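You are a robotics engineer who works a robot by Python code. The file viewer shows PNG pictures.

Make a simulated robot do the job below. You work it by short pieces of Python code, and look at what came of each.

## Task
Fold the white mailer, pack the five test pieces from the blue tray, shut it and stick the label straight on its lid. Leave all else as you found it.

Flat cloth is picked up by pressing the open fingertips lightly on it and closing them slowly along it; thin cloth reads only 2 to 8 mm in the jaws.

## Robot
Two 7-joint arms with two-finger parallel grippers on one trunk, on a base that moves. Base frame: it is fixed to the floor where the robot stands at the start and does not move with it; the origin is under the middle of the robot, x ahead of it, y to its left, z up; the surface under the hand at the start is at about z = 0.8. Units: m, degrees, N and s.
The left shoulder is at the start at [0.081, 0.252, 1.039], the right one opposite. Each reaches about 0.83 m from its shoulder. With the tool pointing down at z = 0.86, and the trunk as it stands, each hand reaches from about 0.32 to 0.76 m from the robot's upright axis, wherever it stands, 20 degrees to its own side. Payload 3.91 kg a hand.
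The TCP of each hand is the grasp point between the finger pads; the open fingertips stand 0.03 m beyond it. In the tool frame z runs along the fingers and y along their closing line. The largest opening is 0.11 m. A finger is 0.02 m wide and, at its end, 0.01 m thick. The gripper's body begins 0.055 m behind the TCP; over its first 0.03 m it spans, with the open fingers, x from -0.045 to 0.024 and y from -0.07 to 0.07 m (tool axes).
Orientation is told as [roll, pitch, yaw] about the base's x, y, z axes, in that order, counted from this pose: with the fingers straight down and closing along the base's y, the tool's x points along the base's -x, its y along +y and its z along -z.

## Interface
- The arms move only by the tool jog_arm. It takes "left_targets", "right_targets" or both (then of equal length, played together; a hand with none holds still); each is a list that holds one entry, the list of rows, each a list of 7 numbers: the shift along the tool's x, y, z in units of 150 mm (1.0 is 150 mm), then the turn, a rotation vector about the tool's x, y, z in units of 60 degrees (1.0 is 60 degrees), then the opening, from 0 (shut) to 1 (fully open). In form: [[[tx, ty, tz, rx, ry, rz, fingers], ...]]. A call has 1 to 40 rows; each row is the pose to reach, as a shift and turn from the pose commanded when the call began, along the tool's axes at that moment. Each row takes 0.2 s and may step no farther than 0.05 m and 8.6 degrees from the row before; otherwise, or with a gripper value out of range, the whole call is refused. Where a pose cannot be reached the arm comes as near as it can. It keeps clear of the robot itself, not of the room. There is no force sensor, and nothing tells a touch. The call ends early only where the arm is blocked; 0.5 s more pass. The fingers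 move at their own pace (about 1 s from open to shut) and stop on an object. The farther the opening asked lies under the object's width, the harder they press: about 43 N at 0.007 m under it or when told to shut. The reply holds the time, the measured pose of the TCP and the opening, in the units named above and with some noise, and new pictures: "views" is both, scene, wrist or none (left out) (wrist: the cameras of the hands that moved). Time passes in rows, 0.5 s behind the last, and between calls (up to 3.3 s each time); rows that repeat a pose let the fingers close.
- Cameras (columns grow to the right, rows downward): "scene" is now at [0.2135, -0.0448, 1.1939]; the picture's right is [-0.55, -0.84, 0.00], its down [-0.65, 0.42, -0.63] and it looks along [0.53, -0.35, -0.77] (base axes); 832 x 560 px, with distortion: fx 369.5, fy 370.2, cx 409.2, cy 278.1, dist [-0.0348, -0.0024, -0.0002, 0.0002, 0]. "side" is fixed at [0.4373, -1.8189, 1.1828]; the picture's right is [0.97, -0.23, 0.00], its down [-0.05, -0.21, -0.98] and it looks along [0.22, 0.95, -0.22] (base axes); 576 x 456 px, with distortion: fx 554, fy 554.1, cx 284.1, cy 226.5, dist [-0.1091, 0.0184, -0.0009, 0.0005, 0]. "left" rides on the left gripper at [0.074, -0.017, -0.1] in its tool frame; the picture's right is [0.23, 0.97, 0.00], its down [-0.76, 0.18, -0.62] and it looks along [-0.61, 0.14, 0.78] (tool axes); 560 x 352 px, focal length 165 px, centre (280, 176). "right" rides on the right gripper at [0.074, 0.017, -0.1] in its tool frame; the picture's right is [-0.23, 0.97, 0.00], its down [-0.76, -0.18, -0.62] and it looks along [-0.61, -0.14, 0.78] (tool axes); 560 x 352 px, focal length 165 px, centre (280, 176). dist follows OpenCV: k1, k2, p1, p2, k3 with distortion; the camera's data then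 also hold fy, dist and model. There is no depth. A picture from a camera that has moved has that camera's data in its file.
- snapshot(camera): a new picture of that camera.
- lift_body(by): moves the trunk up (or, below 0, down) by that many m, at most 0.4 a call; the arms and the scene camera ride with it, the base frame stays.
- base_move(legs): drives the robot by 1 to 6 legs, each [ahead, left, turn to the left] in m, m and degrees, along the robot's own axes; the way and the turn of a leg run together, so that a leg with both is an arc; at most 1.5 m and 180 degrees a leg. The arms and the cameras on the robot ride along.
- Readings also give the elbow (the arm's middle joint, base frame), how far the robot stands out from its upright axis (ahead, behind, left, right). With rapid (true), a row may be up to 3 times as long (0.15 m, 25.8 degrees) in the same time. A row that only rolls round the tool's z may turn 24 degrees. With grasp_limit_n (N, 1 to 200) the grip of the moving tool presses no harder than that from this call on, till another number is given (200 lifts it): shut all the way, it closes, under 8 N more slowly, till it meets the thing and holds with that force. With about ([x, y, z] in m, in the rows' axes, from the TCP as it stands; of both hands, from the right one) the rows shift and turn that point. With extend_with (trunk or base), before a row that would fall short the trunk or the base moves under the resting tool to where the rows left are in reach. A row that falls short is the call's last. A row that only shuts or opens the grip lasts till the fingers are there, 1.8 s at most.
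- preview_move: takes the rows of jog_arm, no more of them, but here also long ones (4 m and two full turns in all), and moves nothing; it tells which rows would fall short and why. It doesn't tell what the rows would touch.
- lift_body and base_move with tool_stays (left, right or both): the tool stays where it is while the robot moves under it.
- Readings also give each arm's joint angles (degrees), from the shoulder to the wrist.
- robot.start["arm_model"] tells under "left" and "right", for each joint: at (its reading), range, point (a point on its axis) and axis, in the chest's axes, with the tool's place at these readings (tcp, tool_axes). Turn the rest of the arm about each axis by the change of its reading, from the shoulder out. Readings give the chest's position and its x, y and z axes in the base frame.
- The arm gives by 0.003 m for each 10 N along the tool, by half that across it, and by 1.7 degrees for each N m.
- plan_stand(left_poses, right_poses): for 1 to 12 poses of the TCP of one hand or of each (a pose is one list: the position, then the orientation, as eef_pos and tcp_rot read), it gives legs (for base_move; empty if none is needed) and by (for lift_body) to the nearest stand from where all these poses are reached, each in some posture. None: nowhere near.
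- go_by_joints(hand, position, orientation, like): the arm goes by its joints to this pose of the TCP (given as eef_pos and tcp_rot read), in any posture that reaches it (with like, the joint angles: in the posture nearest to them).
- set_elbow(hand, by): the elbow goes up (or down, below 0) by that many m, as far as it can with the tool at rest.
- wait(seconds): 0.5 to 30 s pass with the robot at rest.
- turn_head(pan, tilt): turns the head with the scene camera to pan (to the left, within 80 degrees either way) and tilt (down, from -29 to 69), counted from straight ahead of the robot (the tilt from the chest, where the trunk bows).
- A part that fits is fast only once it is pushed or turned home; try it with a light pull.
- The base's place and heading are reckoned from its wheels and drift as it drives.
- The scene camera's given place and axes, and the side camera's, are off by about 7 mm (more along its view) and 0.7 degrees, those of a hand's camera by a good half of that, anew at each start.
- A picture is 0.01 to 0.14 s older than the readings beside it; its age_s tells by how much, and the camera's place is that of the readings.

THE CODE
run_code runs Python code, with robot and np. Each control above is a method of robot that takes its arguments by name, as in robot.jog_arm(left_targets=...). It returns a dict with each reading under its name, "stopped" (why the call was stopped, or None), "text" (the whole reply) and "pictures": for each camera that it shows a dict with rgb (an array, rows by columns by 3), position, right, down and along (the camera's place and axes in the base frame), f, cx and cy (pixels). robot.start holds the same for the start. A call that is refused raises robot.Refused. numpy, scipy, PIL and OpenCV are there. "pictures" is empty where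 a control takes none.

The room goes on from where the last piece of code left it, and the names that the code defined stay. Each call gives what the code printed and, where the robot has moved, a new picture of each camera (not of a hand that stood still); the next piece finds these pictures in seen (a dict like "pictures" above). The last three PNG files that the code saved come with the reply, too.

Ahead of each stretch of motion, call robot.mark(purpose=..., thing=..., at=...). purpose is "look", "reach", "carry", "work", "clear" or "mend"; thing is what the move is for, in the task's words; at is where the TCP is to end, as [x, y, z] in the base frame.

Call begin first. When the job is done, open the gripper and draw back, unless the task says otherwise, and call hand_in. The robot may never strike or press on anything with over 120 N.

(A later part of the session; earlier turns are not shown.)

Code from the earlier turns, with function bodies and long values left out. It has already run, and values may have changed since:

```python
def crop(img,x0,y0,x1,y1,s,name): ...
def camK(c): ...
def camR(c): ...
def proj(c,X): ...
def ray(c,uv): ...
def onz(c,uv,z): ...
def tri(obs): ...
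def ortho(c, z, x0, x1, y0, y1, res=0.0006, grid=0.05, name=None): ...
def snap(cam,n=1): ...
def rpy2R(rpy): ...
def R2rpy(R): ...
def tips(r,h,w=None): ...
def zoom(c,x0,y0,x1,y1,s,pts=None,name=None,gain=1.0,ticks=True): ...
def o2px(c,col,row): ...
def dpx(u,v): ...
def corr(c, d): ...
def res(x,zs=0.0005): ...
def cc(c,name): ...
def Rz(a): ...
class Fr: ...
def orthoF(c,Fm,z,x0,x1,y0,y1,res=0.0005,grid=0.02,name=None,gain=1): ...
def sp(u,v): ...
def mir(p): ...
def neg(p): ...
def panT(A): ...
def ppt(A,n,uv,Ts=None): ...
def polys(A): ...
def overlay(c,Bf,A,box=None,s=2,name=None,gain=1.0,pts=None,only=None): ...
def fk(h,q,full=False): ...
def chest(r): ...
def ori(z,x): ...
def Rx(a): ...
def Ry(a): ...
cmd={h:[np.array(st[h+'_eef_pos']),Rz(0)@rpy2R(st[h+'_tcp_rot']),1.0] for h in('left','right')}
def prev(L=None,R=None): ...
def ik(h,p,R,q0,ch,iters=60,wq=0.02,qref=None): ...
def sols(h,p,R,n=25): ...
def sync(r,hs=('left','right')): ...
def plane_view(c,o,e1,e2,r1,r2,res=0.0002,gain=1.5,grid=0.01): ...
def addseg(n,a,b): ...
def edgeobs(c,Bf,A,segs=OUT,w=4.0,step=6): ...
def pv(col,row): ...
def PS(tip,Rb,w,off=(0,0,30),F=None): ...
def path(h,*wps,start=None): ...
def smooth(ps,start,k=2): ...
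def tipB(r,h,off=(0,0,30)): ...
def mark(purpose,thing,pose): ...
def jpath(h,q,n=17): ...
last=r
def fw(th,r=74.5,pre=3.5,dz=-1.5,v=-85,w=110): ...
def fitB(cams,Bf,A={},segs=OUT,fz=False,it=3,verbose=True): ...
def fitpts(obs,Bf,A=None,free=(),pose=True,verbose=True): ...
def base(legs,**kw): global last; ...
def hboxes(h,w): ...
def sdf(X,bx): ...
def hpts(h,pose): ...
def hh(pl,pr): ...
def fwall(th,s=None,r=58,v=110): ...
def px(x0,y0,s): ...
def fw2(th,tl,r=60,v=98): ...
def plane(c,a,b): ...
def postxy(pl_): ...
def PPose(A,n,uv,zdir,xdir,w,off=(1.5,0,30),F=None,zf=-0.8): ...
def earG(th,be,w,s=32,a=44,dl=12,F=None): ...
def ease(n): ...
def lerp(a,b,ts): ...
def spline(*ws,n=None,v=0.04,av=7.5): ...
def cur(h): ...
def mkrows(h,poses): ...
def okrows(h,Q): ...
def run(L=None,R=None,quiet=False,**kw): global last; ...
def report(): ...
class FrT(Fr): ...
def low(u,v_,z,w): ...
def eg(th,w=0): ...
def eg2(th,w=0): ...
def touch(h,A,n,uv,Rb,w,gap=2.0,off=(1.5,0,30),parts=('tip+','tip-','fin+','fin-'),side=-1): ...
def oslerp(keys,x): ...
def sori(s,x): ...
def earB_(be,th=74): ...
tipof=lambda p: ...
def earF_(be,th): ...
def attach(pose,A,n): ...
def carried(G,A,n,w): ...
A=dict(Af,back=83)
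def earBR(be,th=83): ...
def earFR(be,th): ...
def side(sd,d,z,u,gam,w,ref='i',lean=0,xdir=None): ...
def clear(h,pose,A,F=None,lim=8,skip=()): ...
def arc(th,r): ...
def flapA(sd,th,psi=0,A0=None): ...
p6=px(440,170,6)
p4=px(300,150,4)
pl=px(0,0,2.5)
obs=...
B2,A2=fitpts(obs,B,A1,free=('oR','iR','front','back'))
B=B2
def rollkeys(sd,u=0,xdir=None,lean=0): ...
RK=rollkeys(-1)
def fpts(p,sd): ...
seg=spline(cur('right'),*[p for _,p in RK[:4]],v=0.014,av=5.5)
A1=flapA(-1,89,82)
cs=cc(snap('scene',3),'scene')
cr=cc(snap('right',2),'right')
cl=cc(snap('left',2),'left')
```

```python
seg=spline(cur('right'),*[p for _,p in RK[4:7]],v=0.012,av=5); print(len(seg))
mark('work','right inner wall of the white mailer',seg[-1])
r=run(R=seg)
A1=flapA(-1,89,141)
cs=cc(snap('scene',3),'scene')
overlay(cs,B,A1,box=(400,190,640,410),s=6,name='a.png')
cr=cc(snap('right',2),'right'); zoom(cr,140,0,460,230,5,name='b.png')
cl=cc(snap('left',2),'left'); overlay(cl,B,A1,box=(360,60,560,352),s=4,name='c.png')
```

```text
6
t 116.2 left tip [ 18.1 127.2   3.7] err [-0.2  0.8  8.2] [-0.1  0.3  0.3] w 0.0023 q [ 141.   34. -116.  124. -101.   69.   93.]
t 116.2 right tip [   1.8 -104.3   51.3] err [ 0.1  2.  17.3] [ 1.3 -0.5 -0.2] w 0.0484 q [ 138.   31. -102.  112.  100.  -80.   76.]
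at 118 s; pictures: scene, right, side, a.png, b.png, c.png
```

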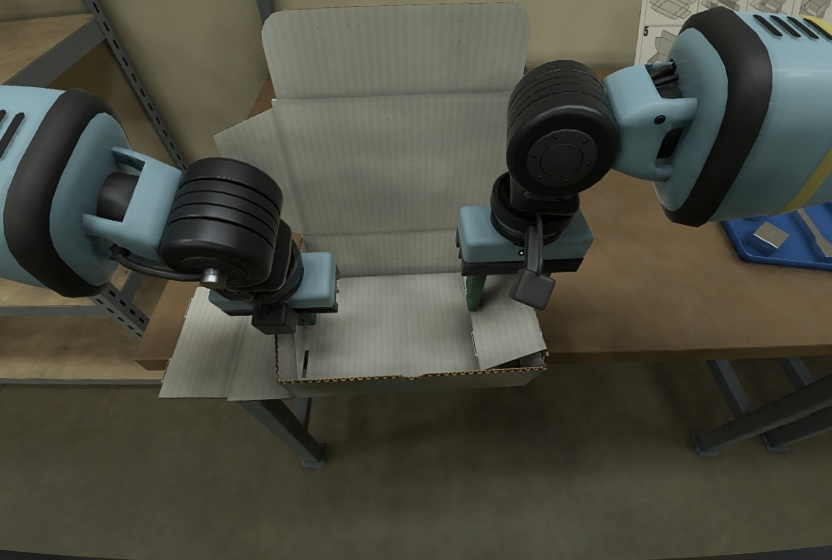

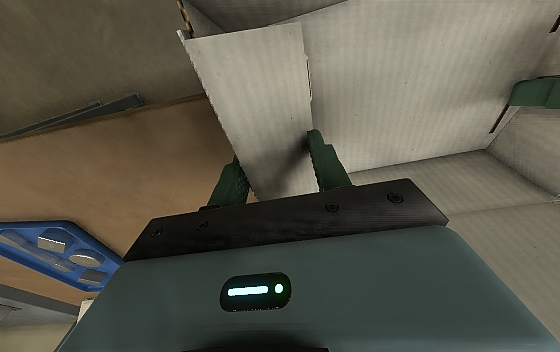

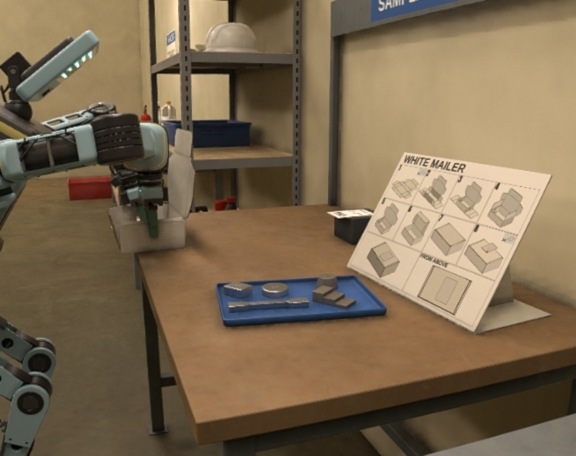

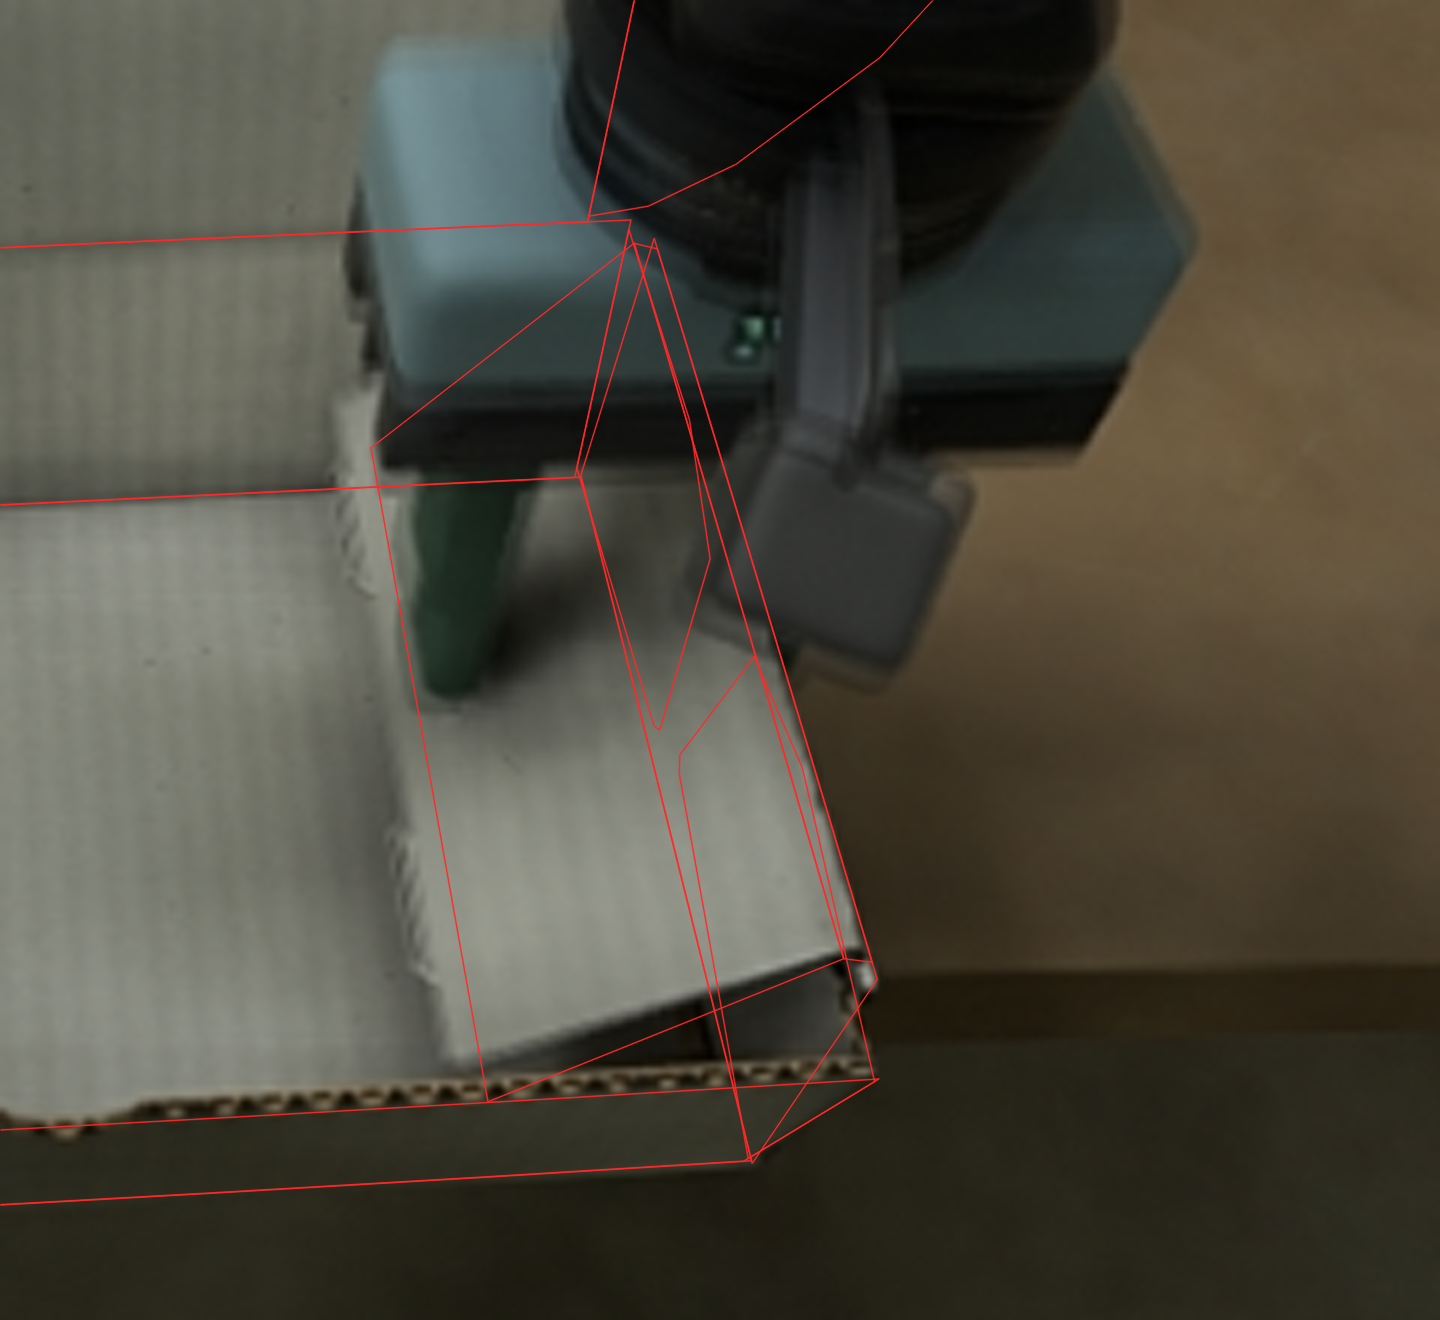

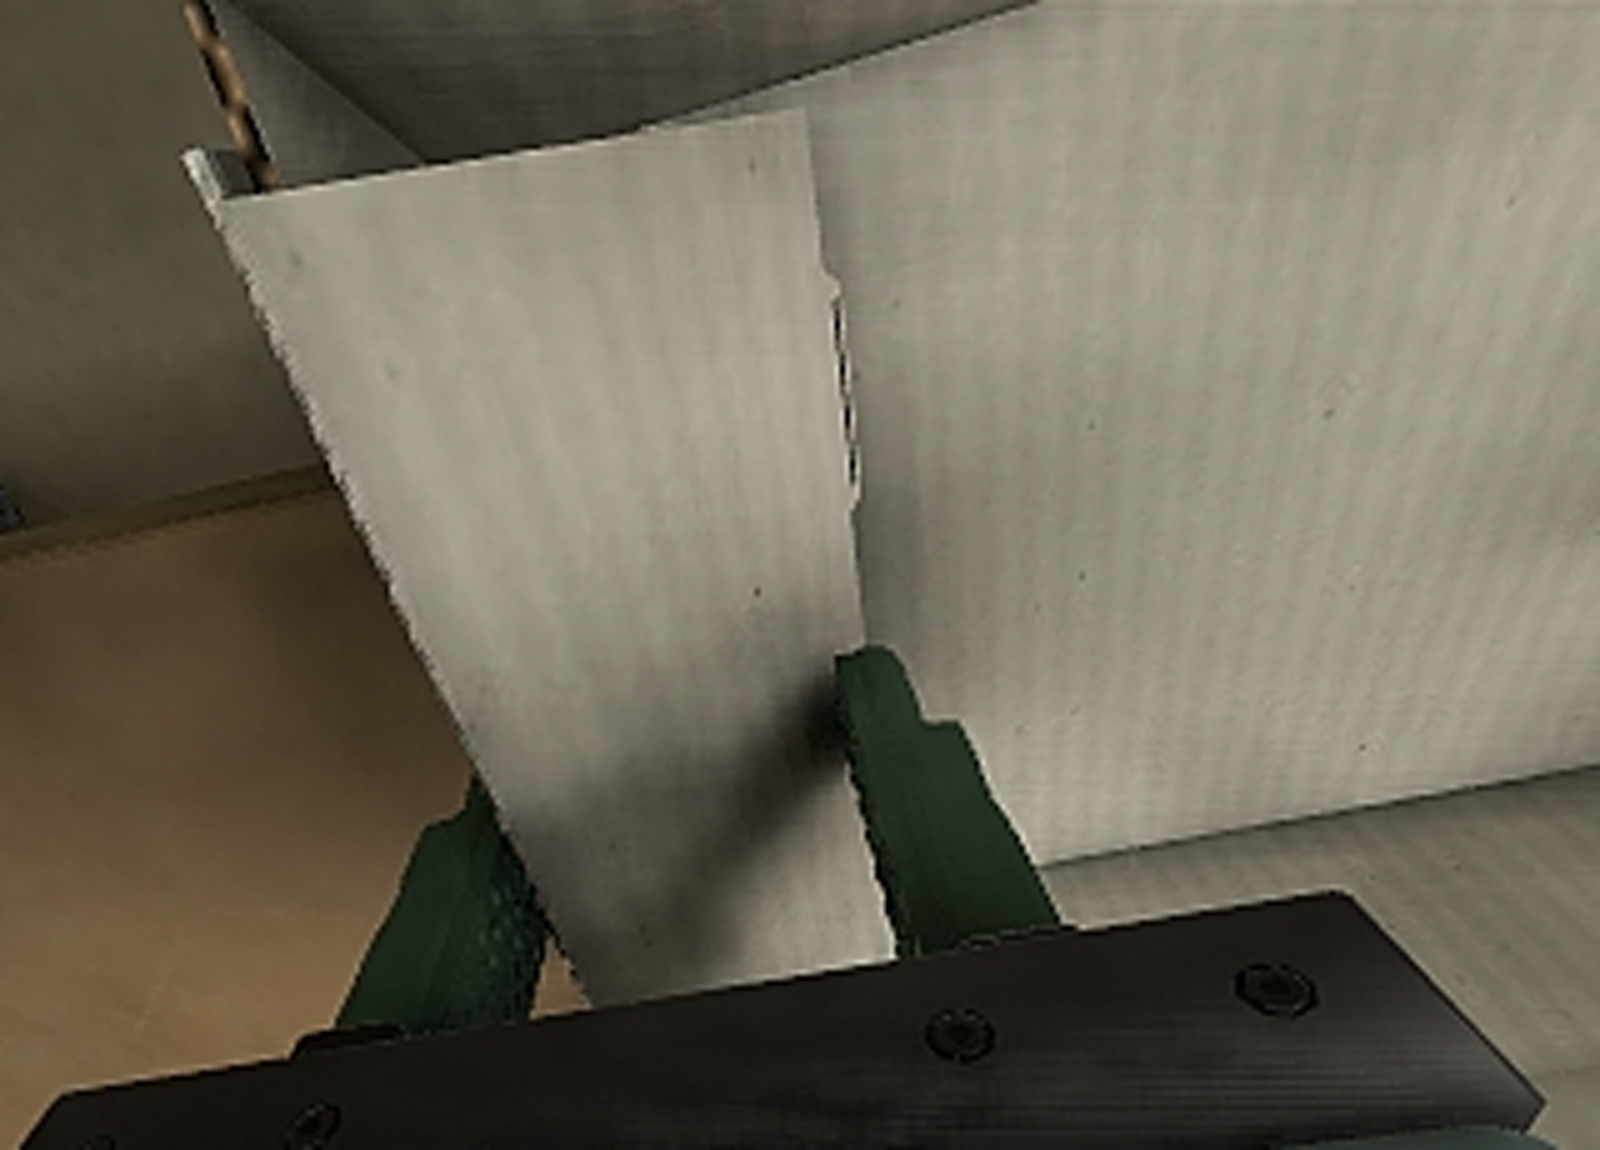

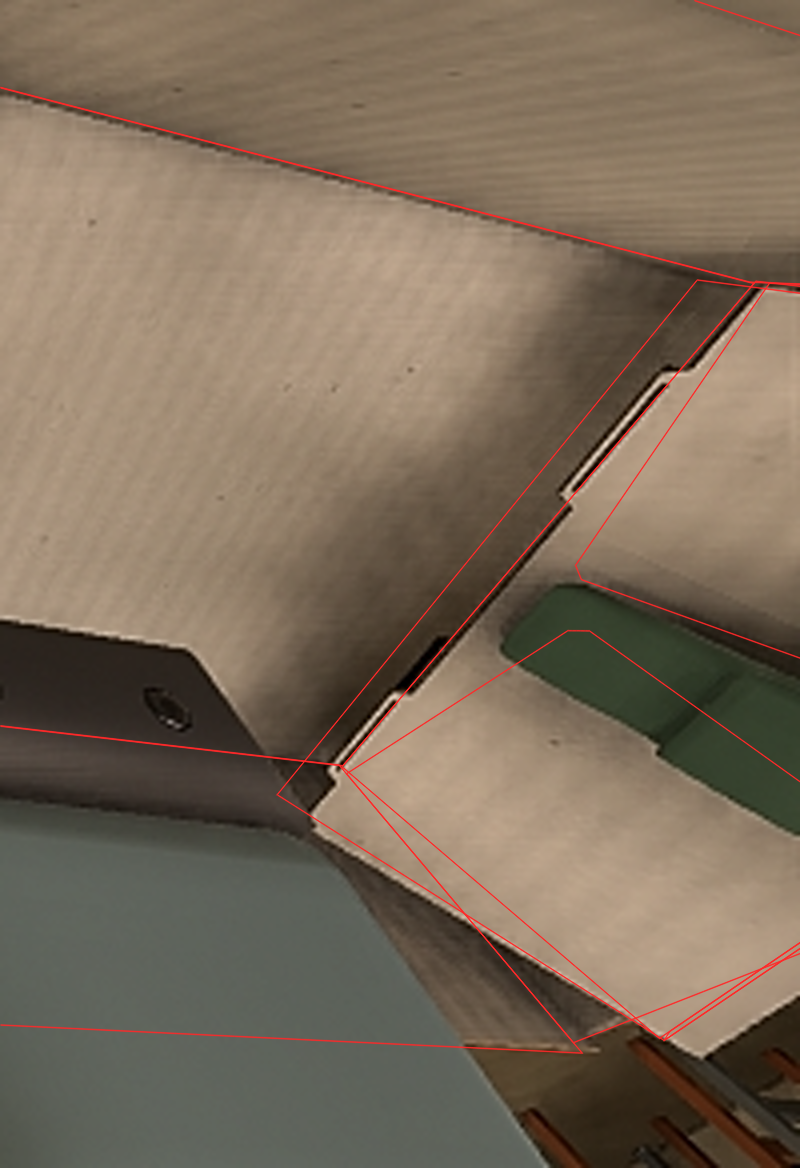

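```python
r_=robot.snapshot(camera='scene'); print(r_['text'])
if 'right_eef_pos' in r_: print(tipB(r_,'right'), r_['right_width'])
print(last['text'])
cs=cc(snap('scene',3),'scene')
overlay(cs,B,A1,box=(400,190,640,410),s=6,name='a.png')
cr=cc(snap('right',2),'right'); overlay(cr,B,A1,box=(140,0,460,230),s=5,name='b.png')
pcam=cr['position']; pe=cmd['right'][0]+cmd['right'][1]@np.array([.074,.017,-.1]); print('cam err',B.R.T@(np.array(snap('right')['position'])-pe)*1000)
```

```text
taken
t: 116.2
left_eef_pos: [0.3933, -0.1388, 0.8344]
left_tcp_rot: [0.1, 14.2, -172.3]
left_width: 0.0023
left_joint angles: [141.4, 34.3, -115.6, 124.1, -100.7, 69.2, 92.7]
left_elbow: [0.2675, 0.1345, 1.1241]
right_eef_pos: [0.4201, -0.3699, 0.8829]
right_tcp_rot: [1.3, -0.5, 8.7]
right_width: 0.0484
right_joint angles: [137.5, 30.7, -102.1, 112.0, 99.6, -79.8, 76.5]
right_elbow: [0.3668, -0.6774, 1.1129]
right joints allow a turn about the tool's z of: [110.0, -250.0]
trunk travel left (down, up): [-0.306, 0.208]
robot x, y, heading: [-0.0438, -0.3197, 6.0]
stands out: [0.524, 0.316, 0.491, 0.463]
chest position: [0.0138, -0.3128, 1.0564]
chest axes: [[0.8335, 0.0879, -0.5454], [-0.1049, 0.9945, -0.0001], [0.5424, 0.0573, 0.8382]]
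head pan, tilt: [0.1, 52.0]
cam err [0.2596 1.563  3.5662]
at 118 s; pictures: a.png, b.png
```

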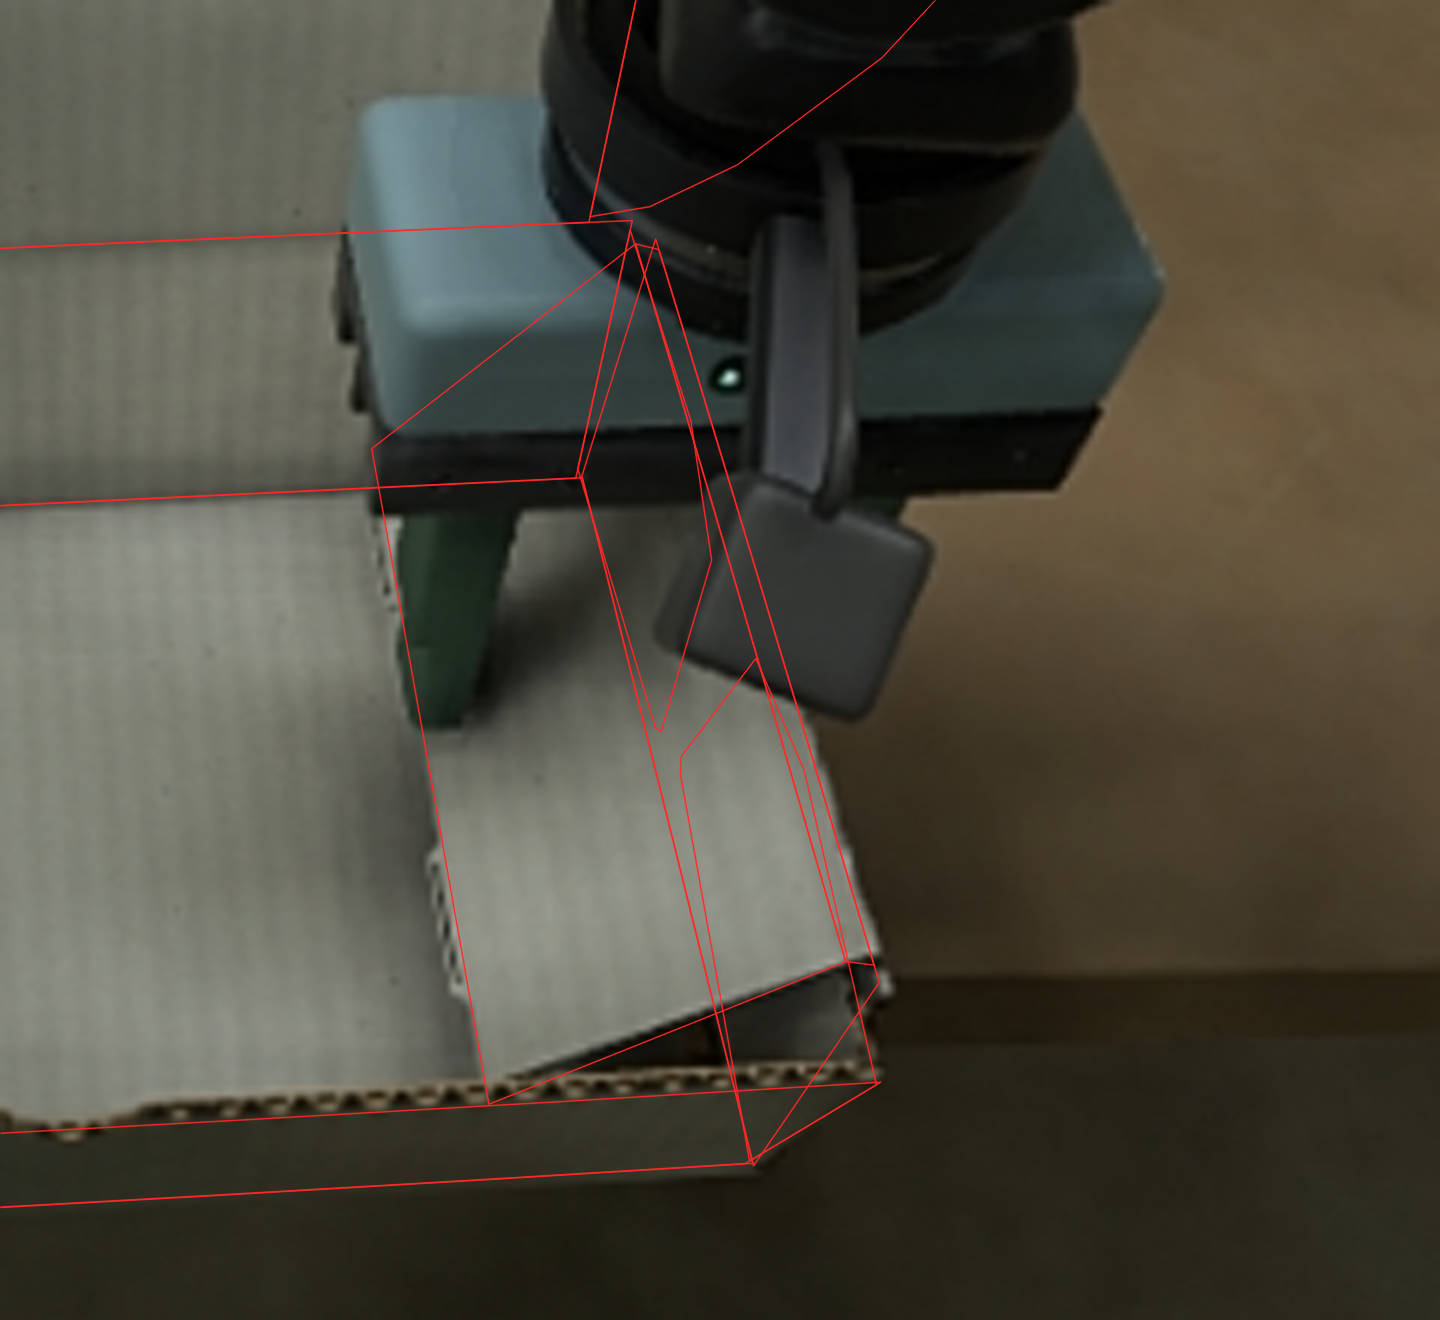

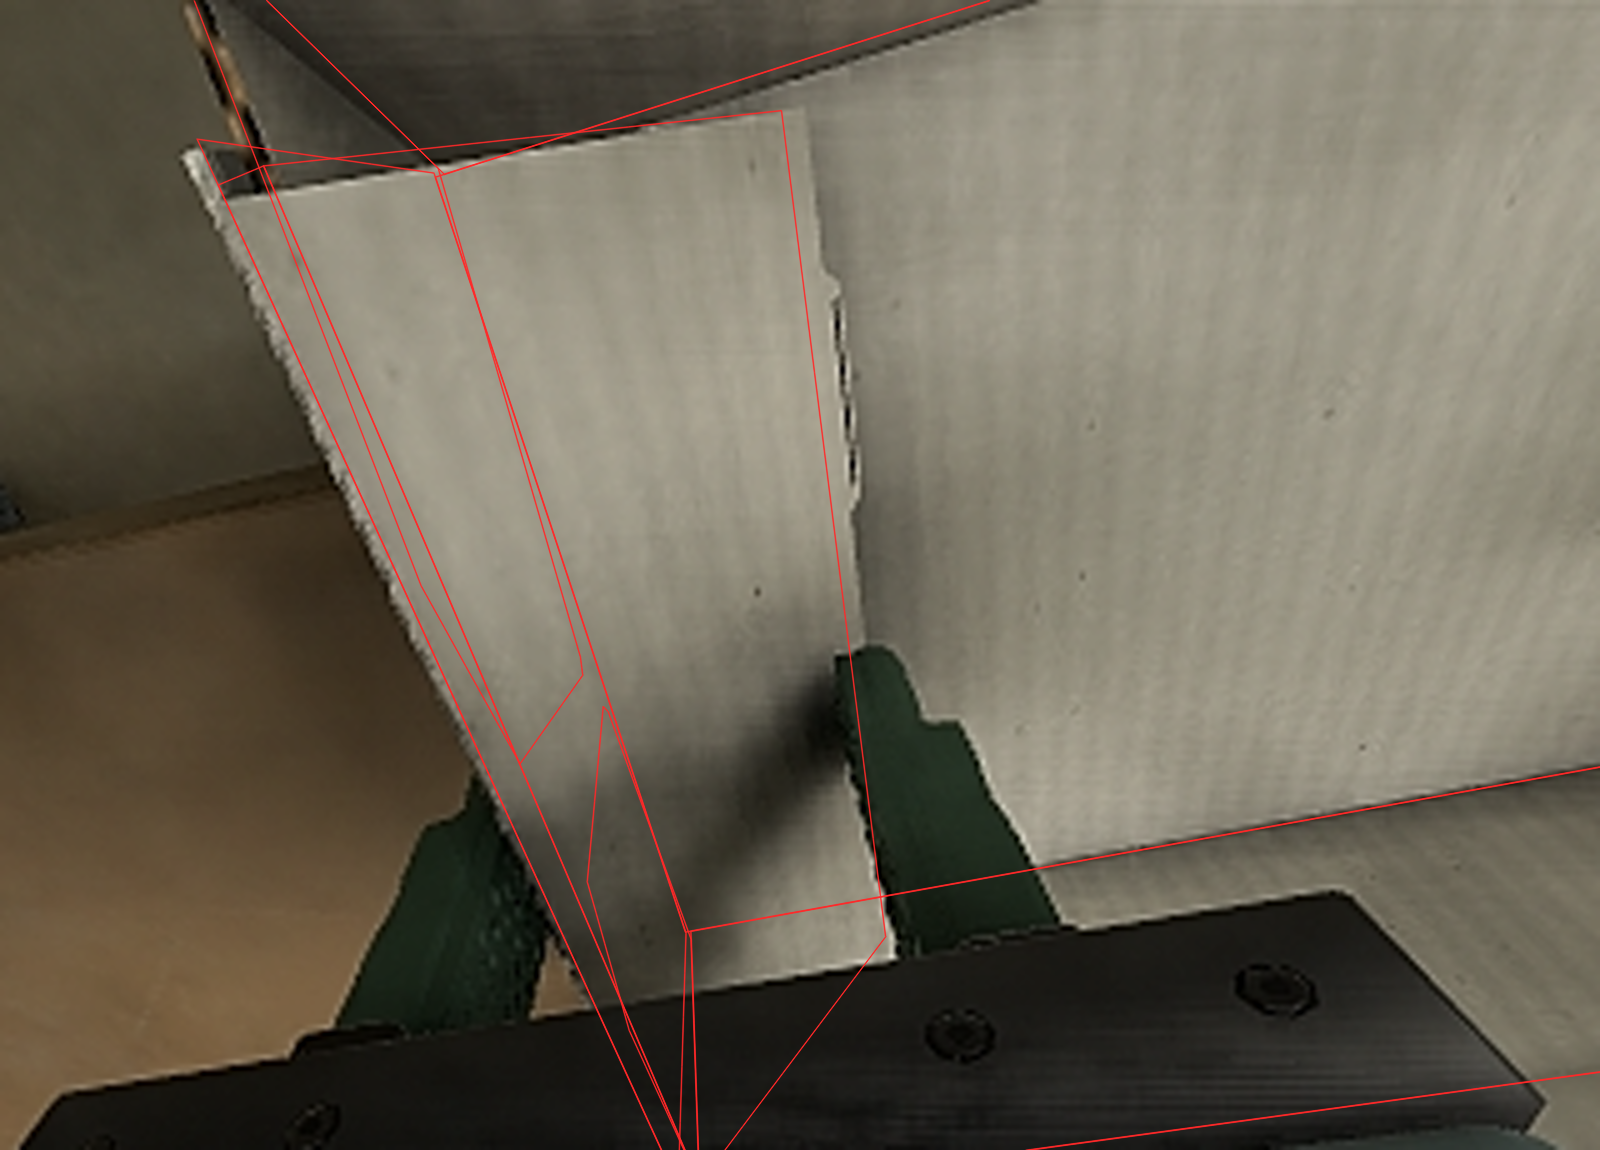

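```python
p6=px(400,190,6); p5=px(140,0,5)
def T2(*o):
    X=tri(*o) if False else None
for nm,a,b in [('inner top front',p6(880,950),p5(225,200)),('outer top front',p6(890,990),p5(187,155)),('tab front end',p6(462,995),p5(835,275)),('tab back end',p6(432,850),p5(853,510))]:
    try: X=tri([cs,cr],[a,b])
    except Exception as e: X=tri([(cs,a),(cr,b)])
    X=X[0] if isinstance(X,tuple) else X
    print(nm,(B.l(X)*1000).round(1))
c2=cc(snap('side',4),'side'); overlay(c2,B,A1,box=(95,180,205,270),s=12,name='a.png'); zoom(c2,95,180,205,270,12,name='b.png')
cl=cc(snap('left',2),'left'); zoom(cl,400,60,560,352,5,name='c.png')
```

```text
inner top front [ -77.7 -127.7   78.8]
outer top front [ -81.8 -130.8   72.8]
tab front end [-57.6 -71.5  28.9]
tab back end [-25.2 -71.8  24.1]
at 118 s; pictures: a.png, b.png, c.png
```

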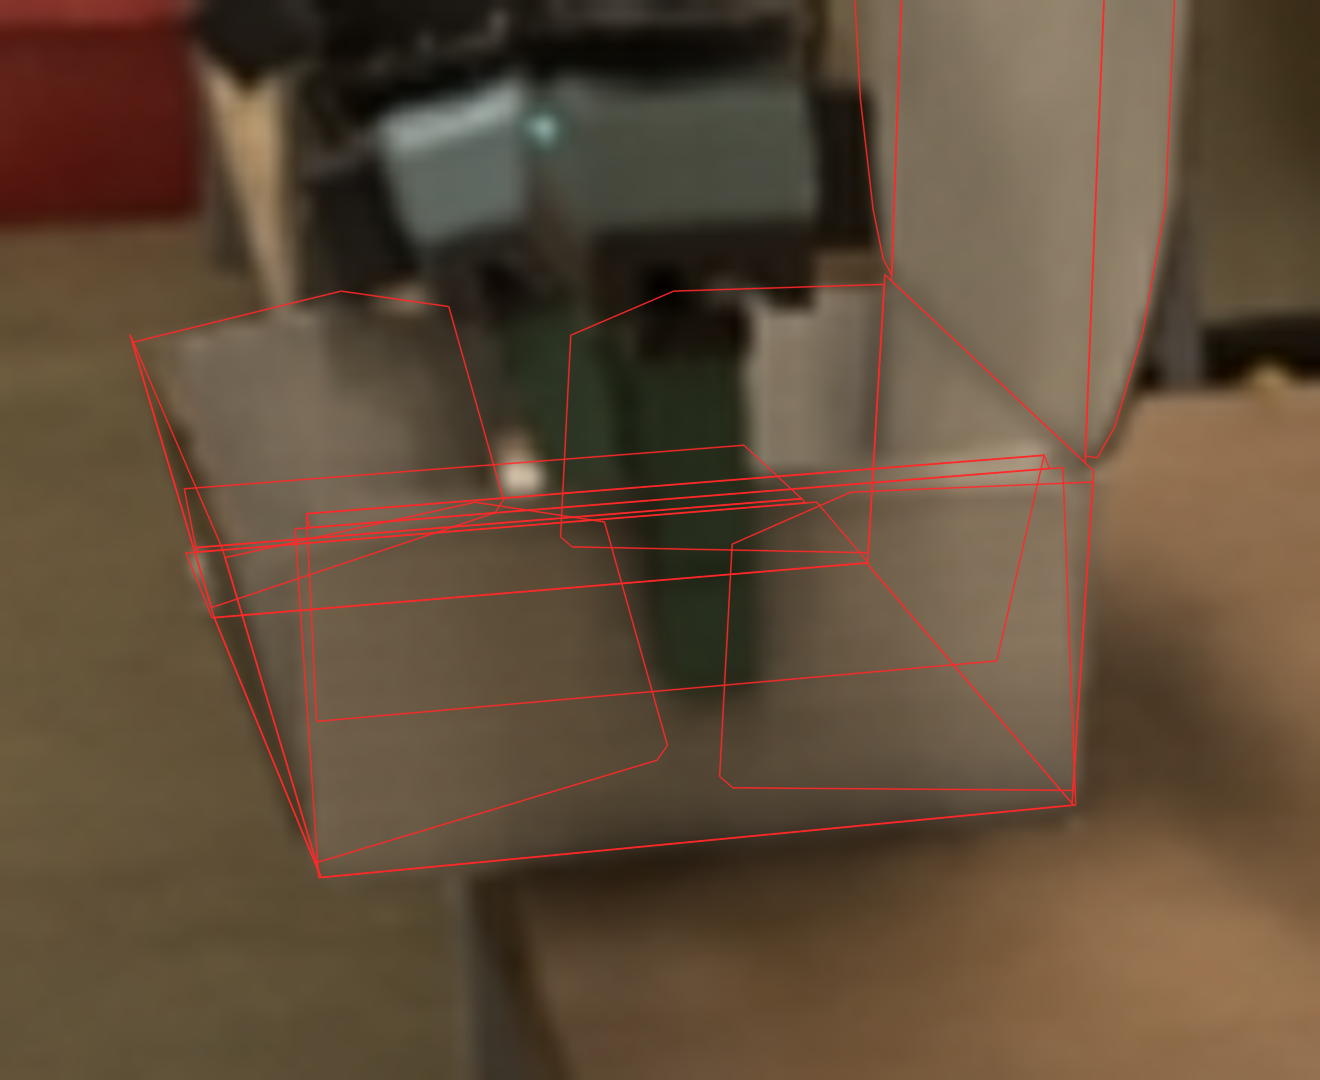

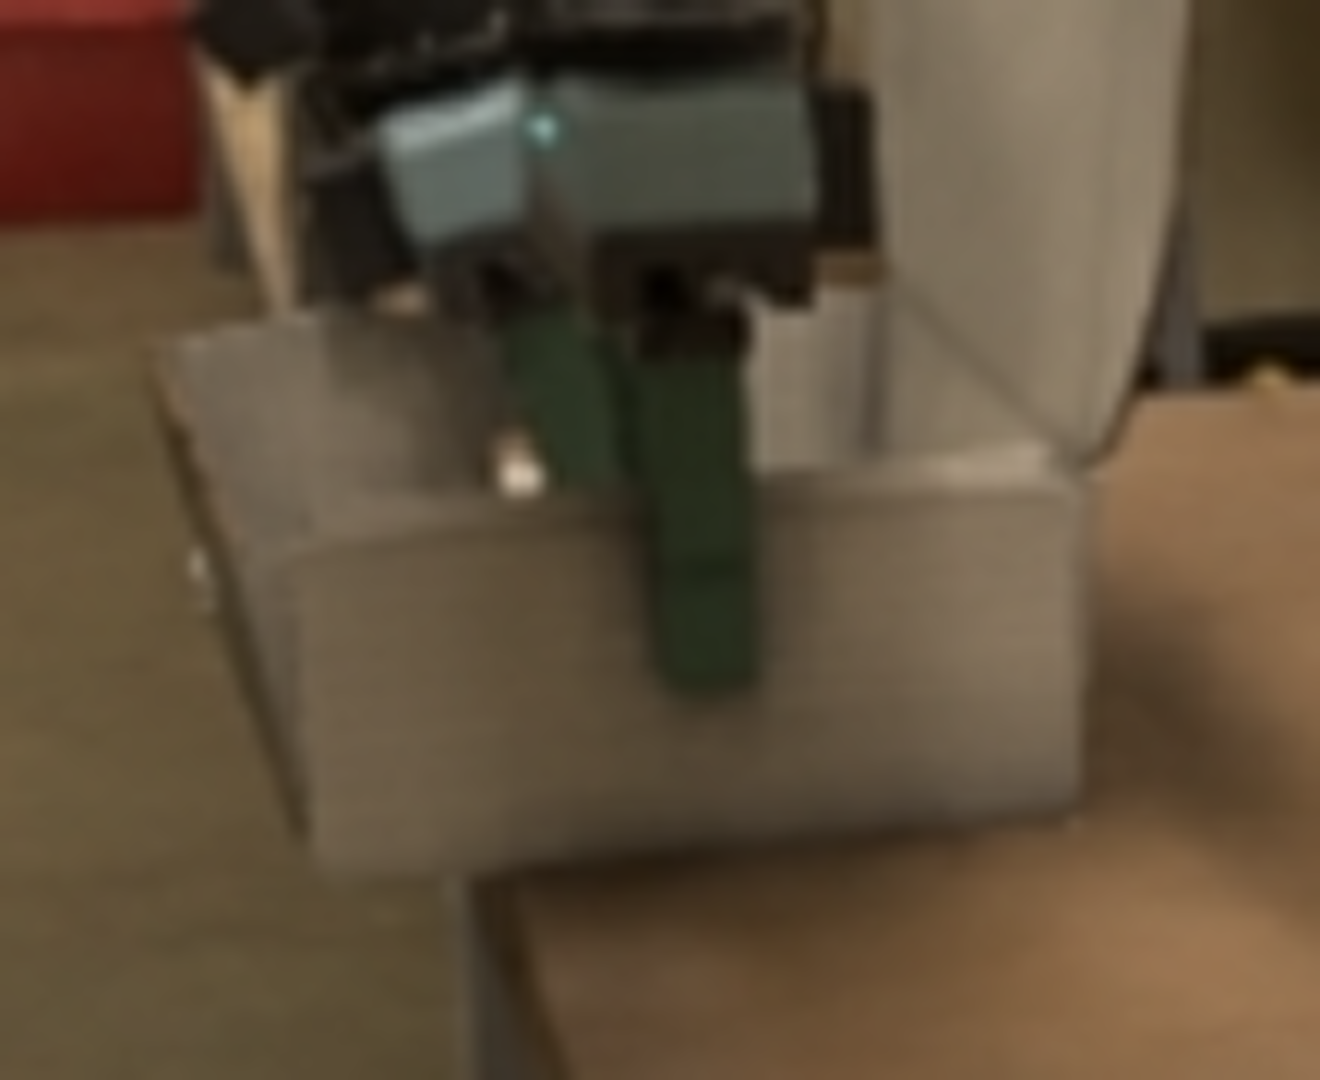

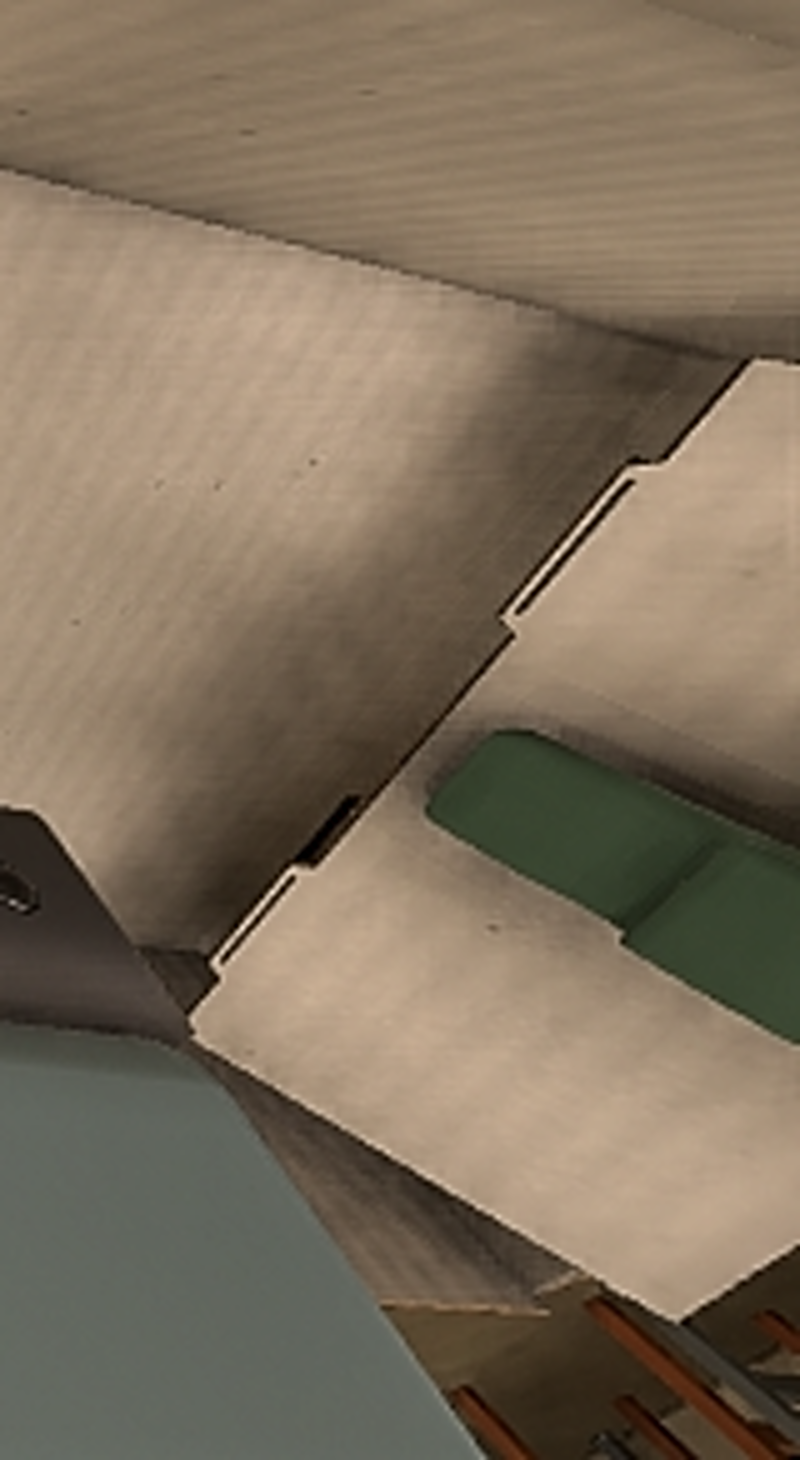

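```python
def sq(sd,d2,d1,z,u=0,xdir=None,lean=0): return side(sd,(d1+d2)/2,z,u,90,d1-d2,ref='c',xdir=xdir,lean=lean)
ks=[sq(-1,87,129,31),sq(-1,92,128.5,27),sq(-1,97,128.5,24),sq(-1,102,128.5,22)]
seg=ks
mark('work','right inner wall of the white mailer',seg[-1])
r=run(R=seg)
import time
def camerr(h):
    c=snap(h); pe=cmd[h][0]+cmd[h][1]@np.array([.074,.017 if h=='right' else -.017,-.1]); return (B.R.T@(np.array(c['position'])-pe)*1000).round(1)
print(camerr('right'))
A1=flapA(-1,89,160)
cs=cc(snap('scene',2),'scene')
zoom(cs,400,190,640,410,5,name='a.png')
cr=cc(snap('right',2),'right'); zoom(cr,140,0,460,230,4,name='b.png')
cl=cc(snap('left',2),'left'); zoom(cl,400,60,560,352,4,name='c.png')
print(camerr('right'))
```

```text
t 119.0 left tip [ 18.1 126.9   3.7] err [-0.3  0.5  8.2] [-0.2  0.3  0.3] w 0.0023 q [ 141.   34. -116.  124. -101.   69.   93.]
t 119.0 right tip [   4.1 -112.5   34.6] err [ 2.3  2.5 12.6] [ 0.6 -0.6 -0.2] w 0.0338 q [ 136.   32. -103.  113.   98.  -79.   76.]
[-0.4  0.6 10.9]
[0.4 0.1 3. ]
at 121 s; pictures: scene, right, side, a.png, b.png, c.png
```

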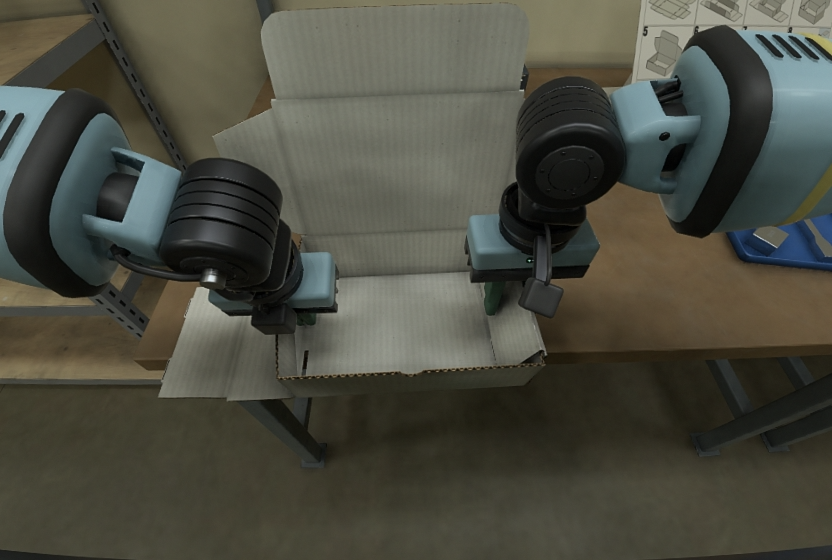

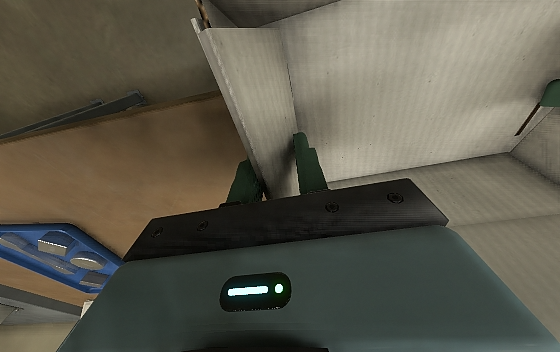

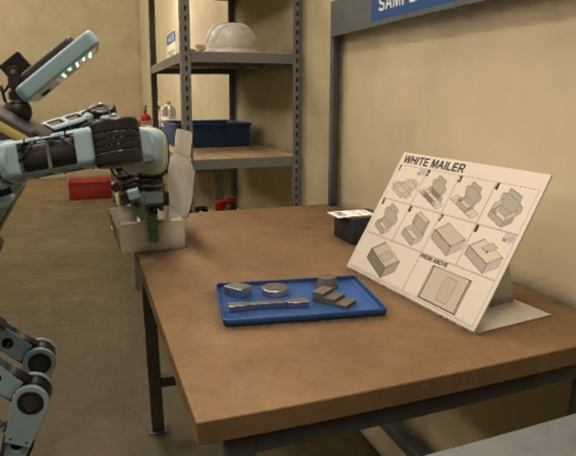

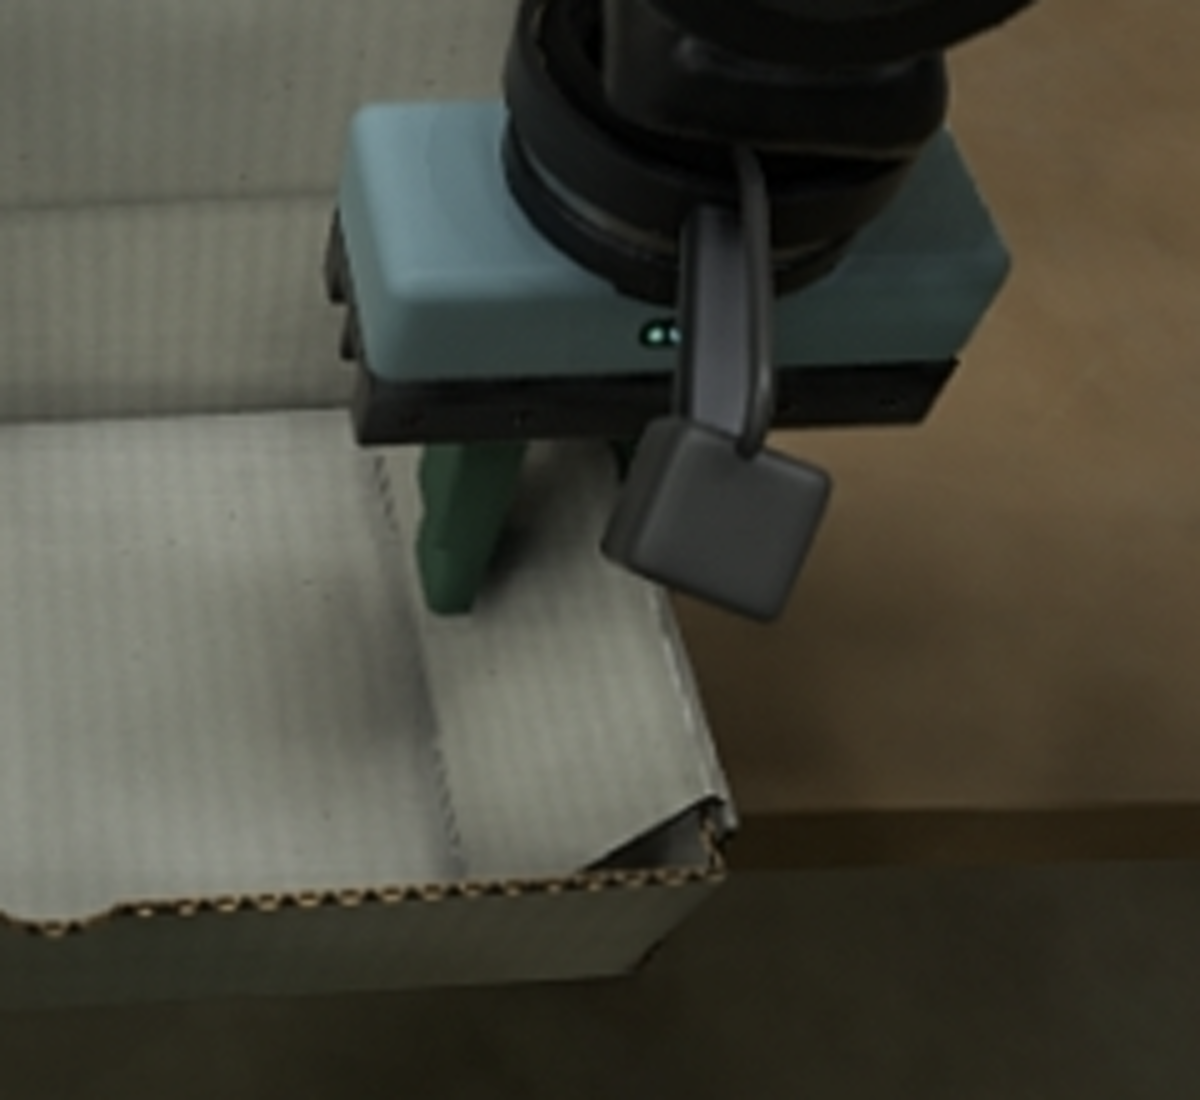

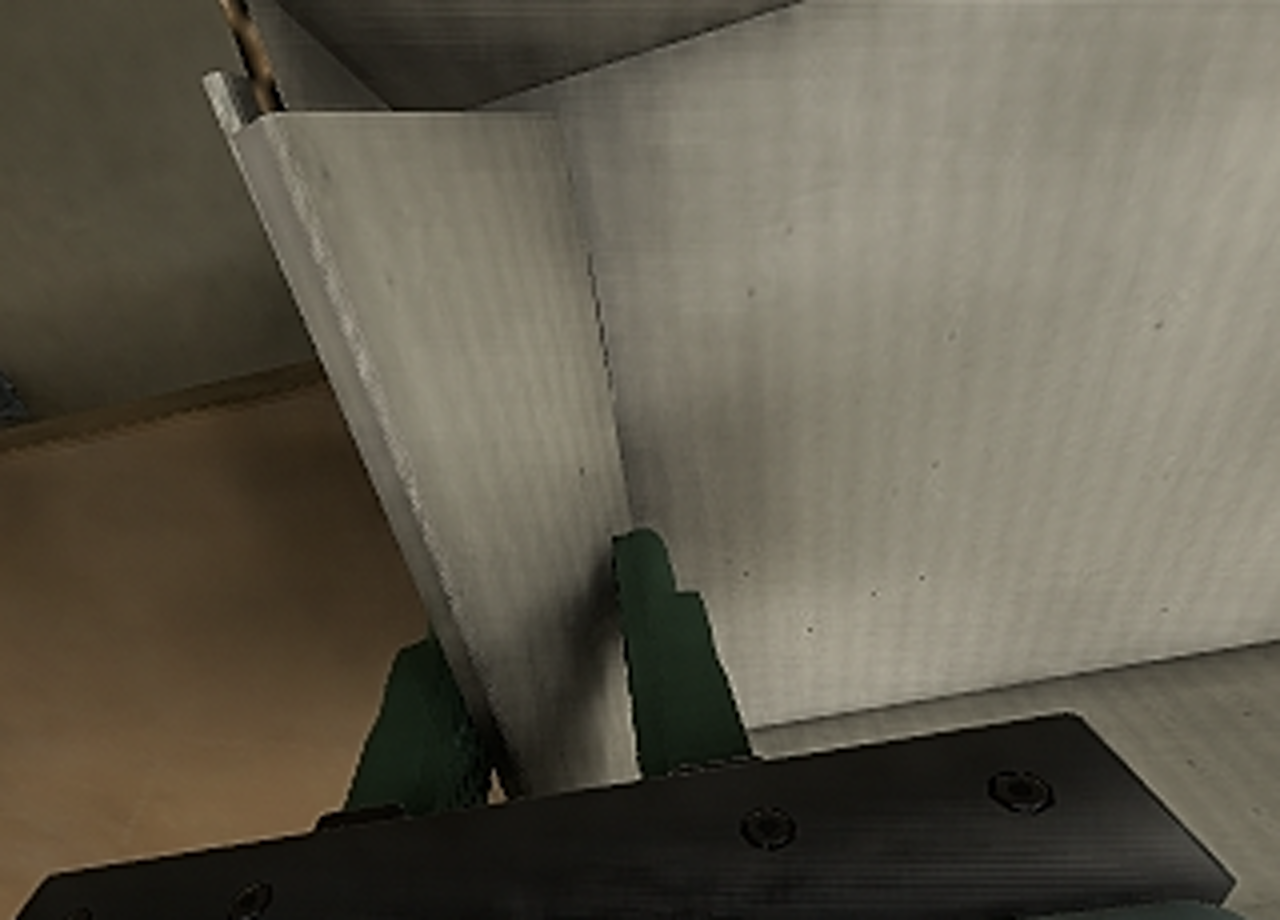

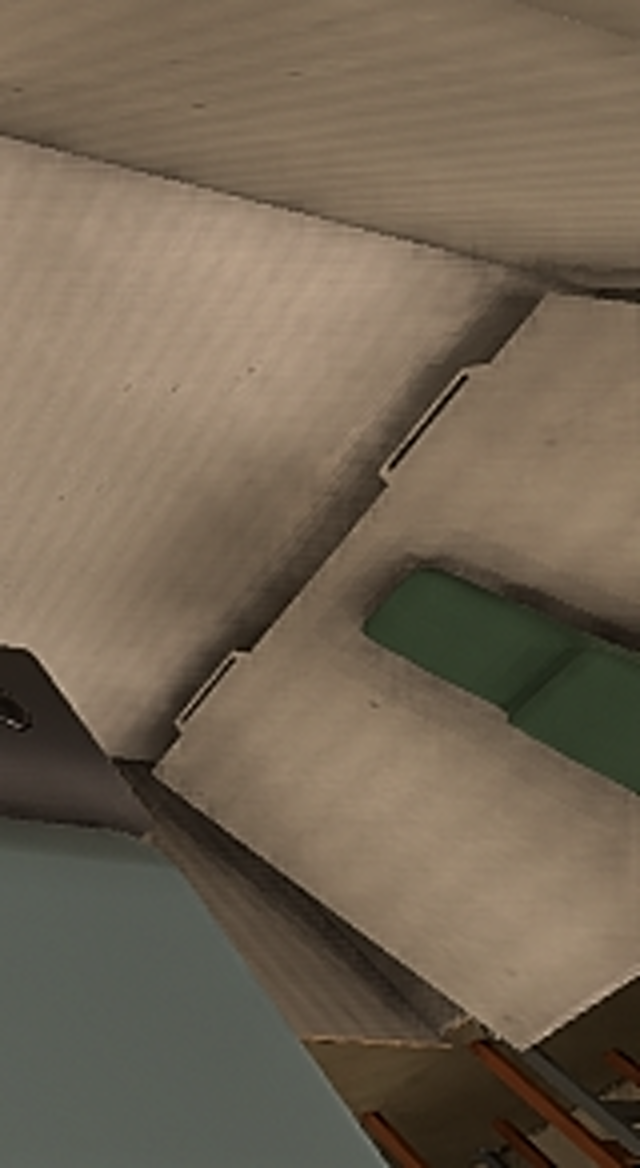

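```python
ks=[sq(-1,d2,128.5,z) for d2,z in[(105,22),(108,21.5),(111,21.5),(114,21),(117,21),(120,21),(123,21)]]
mark('work','right inner wall of the white mailer',ks[-1])
r=run(R=ks)
print(camerr('right'))
cs=cc(snap('scene',2),'scene')
zoom(cs,400,190,640,410,5,name='a.png')
cr=cc(snap('right',2),'right'); zoom(cr,140,0,460,230,4,name='b.png')
cl=cc(snap('left',2),'left'); zoom(cl,420,100,560,300,7,name='c.png')
print(camerr('right'))
```

```text
t 122.5 left tip [ 18.  127.    3.5] err [-0.5  0.5  8. ] [-0.1  0.   0.2] w 0.0023 q [ 142.   34. -116.  125. -101.   69.   93.]
t 122.5 right tip [   3.  -124.    24.5] err [1.4 1.8 3.5] [-0.1 -0.2 -0.1] w 0.0086 q [ 135.   33. -104.  113.   96.  -79.   76.]
[-0.4  1.9  2.9]
[-0.4  1.9  2.9]
at 123 s; pictures: scene, right, side, a.png, b.png, c.png
```

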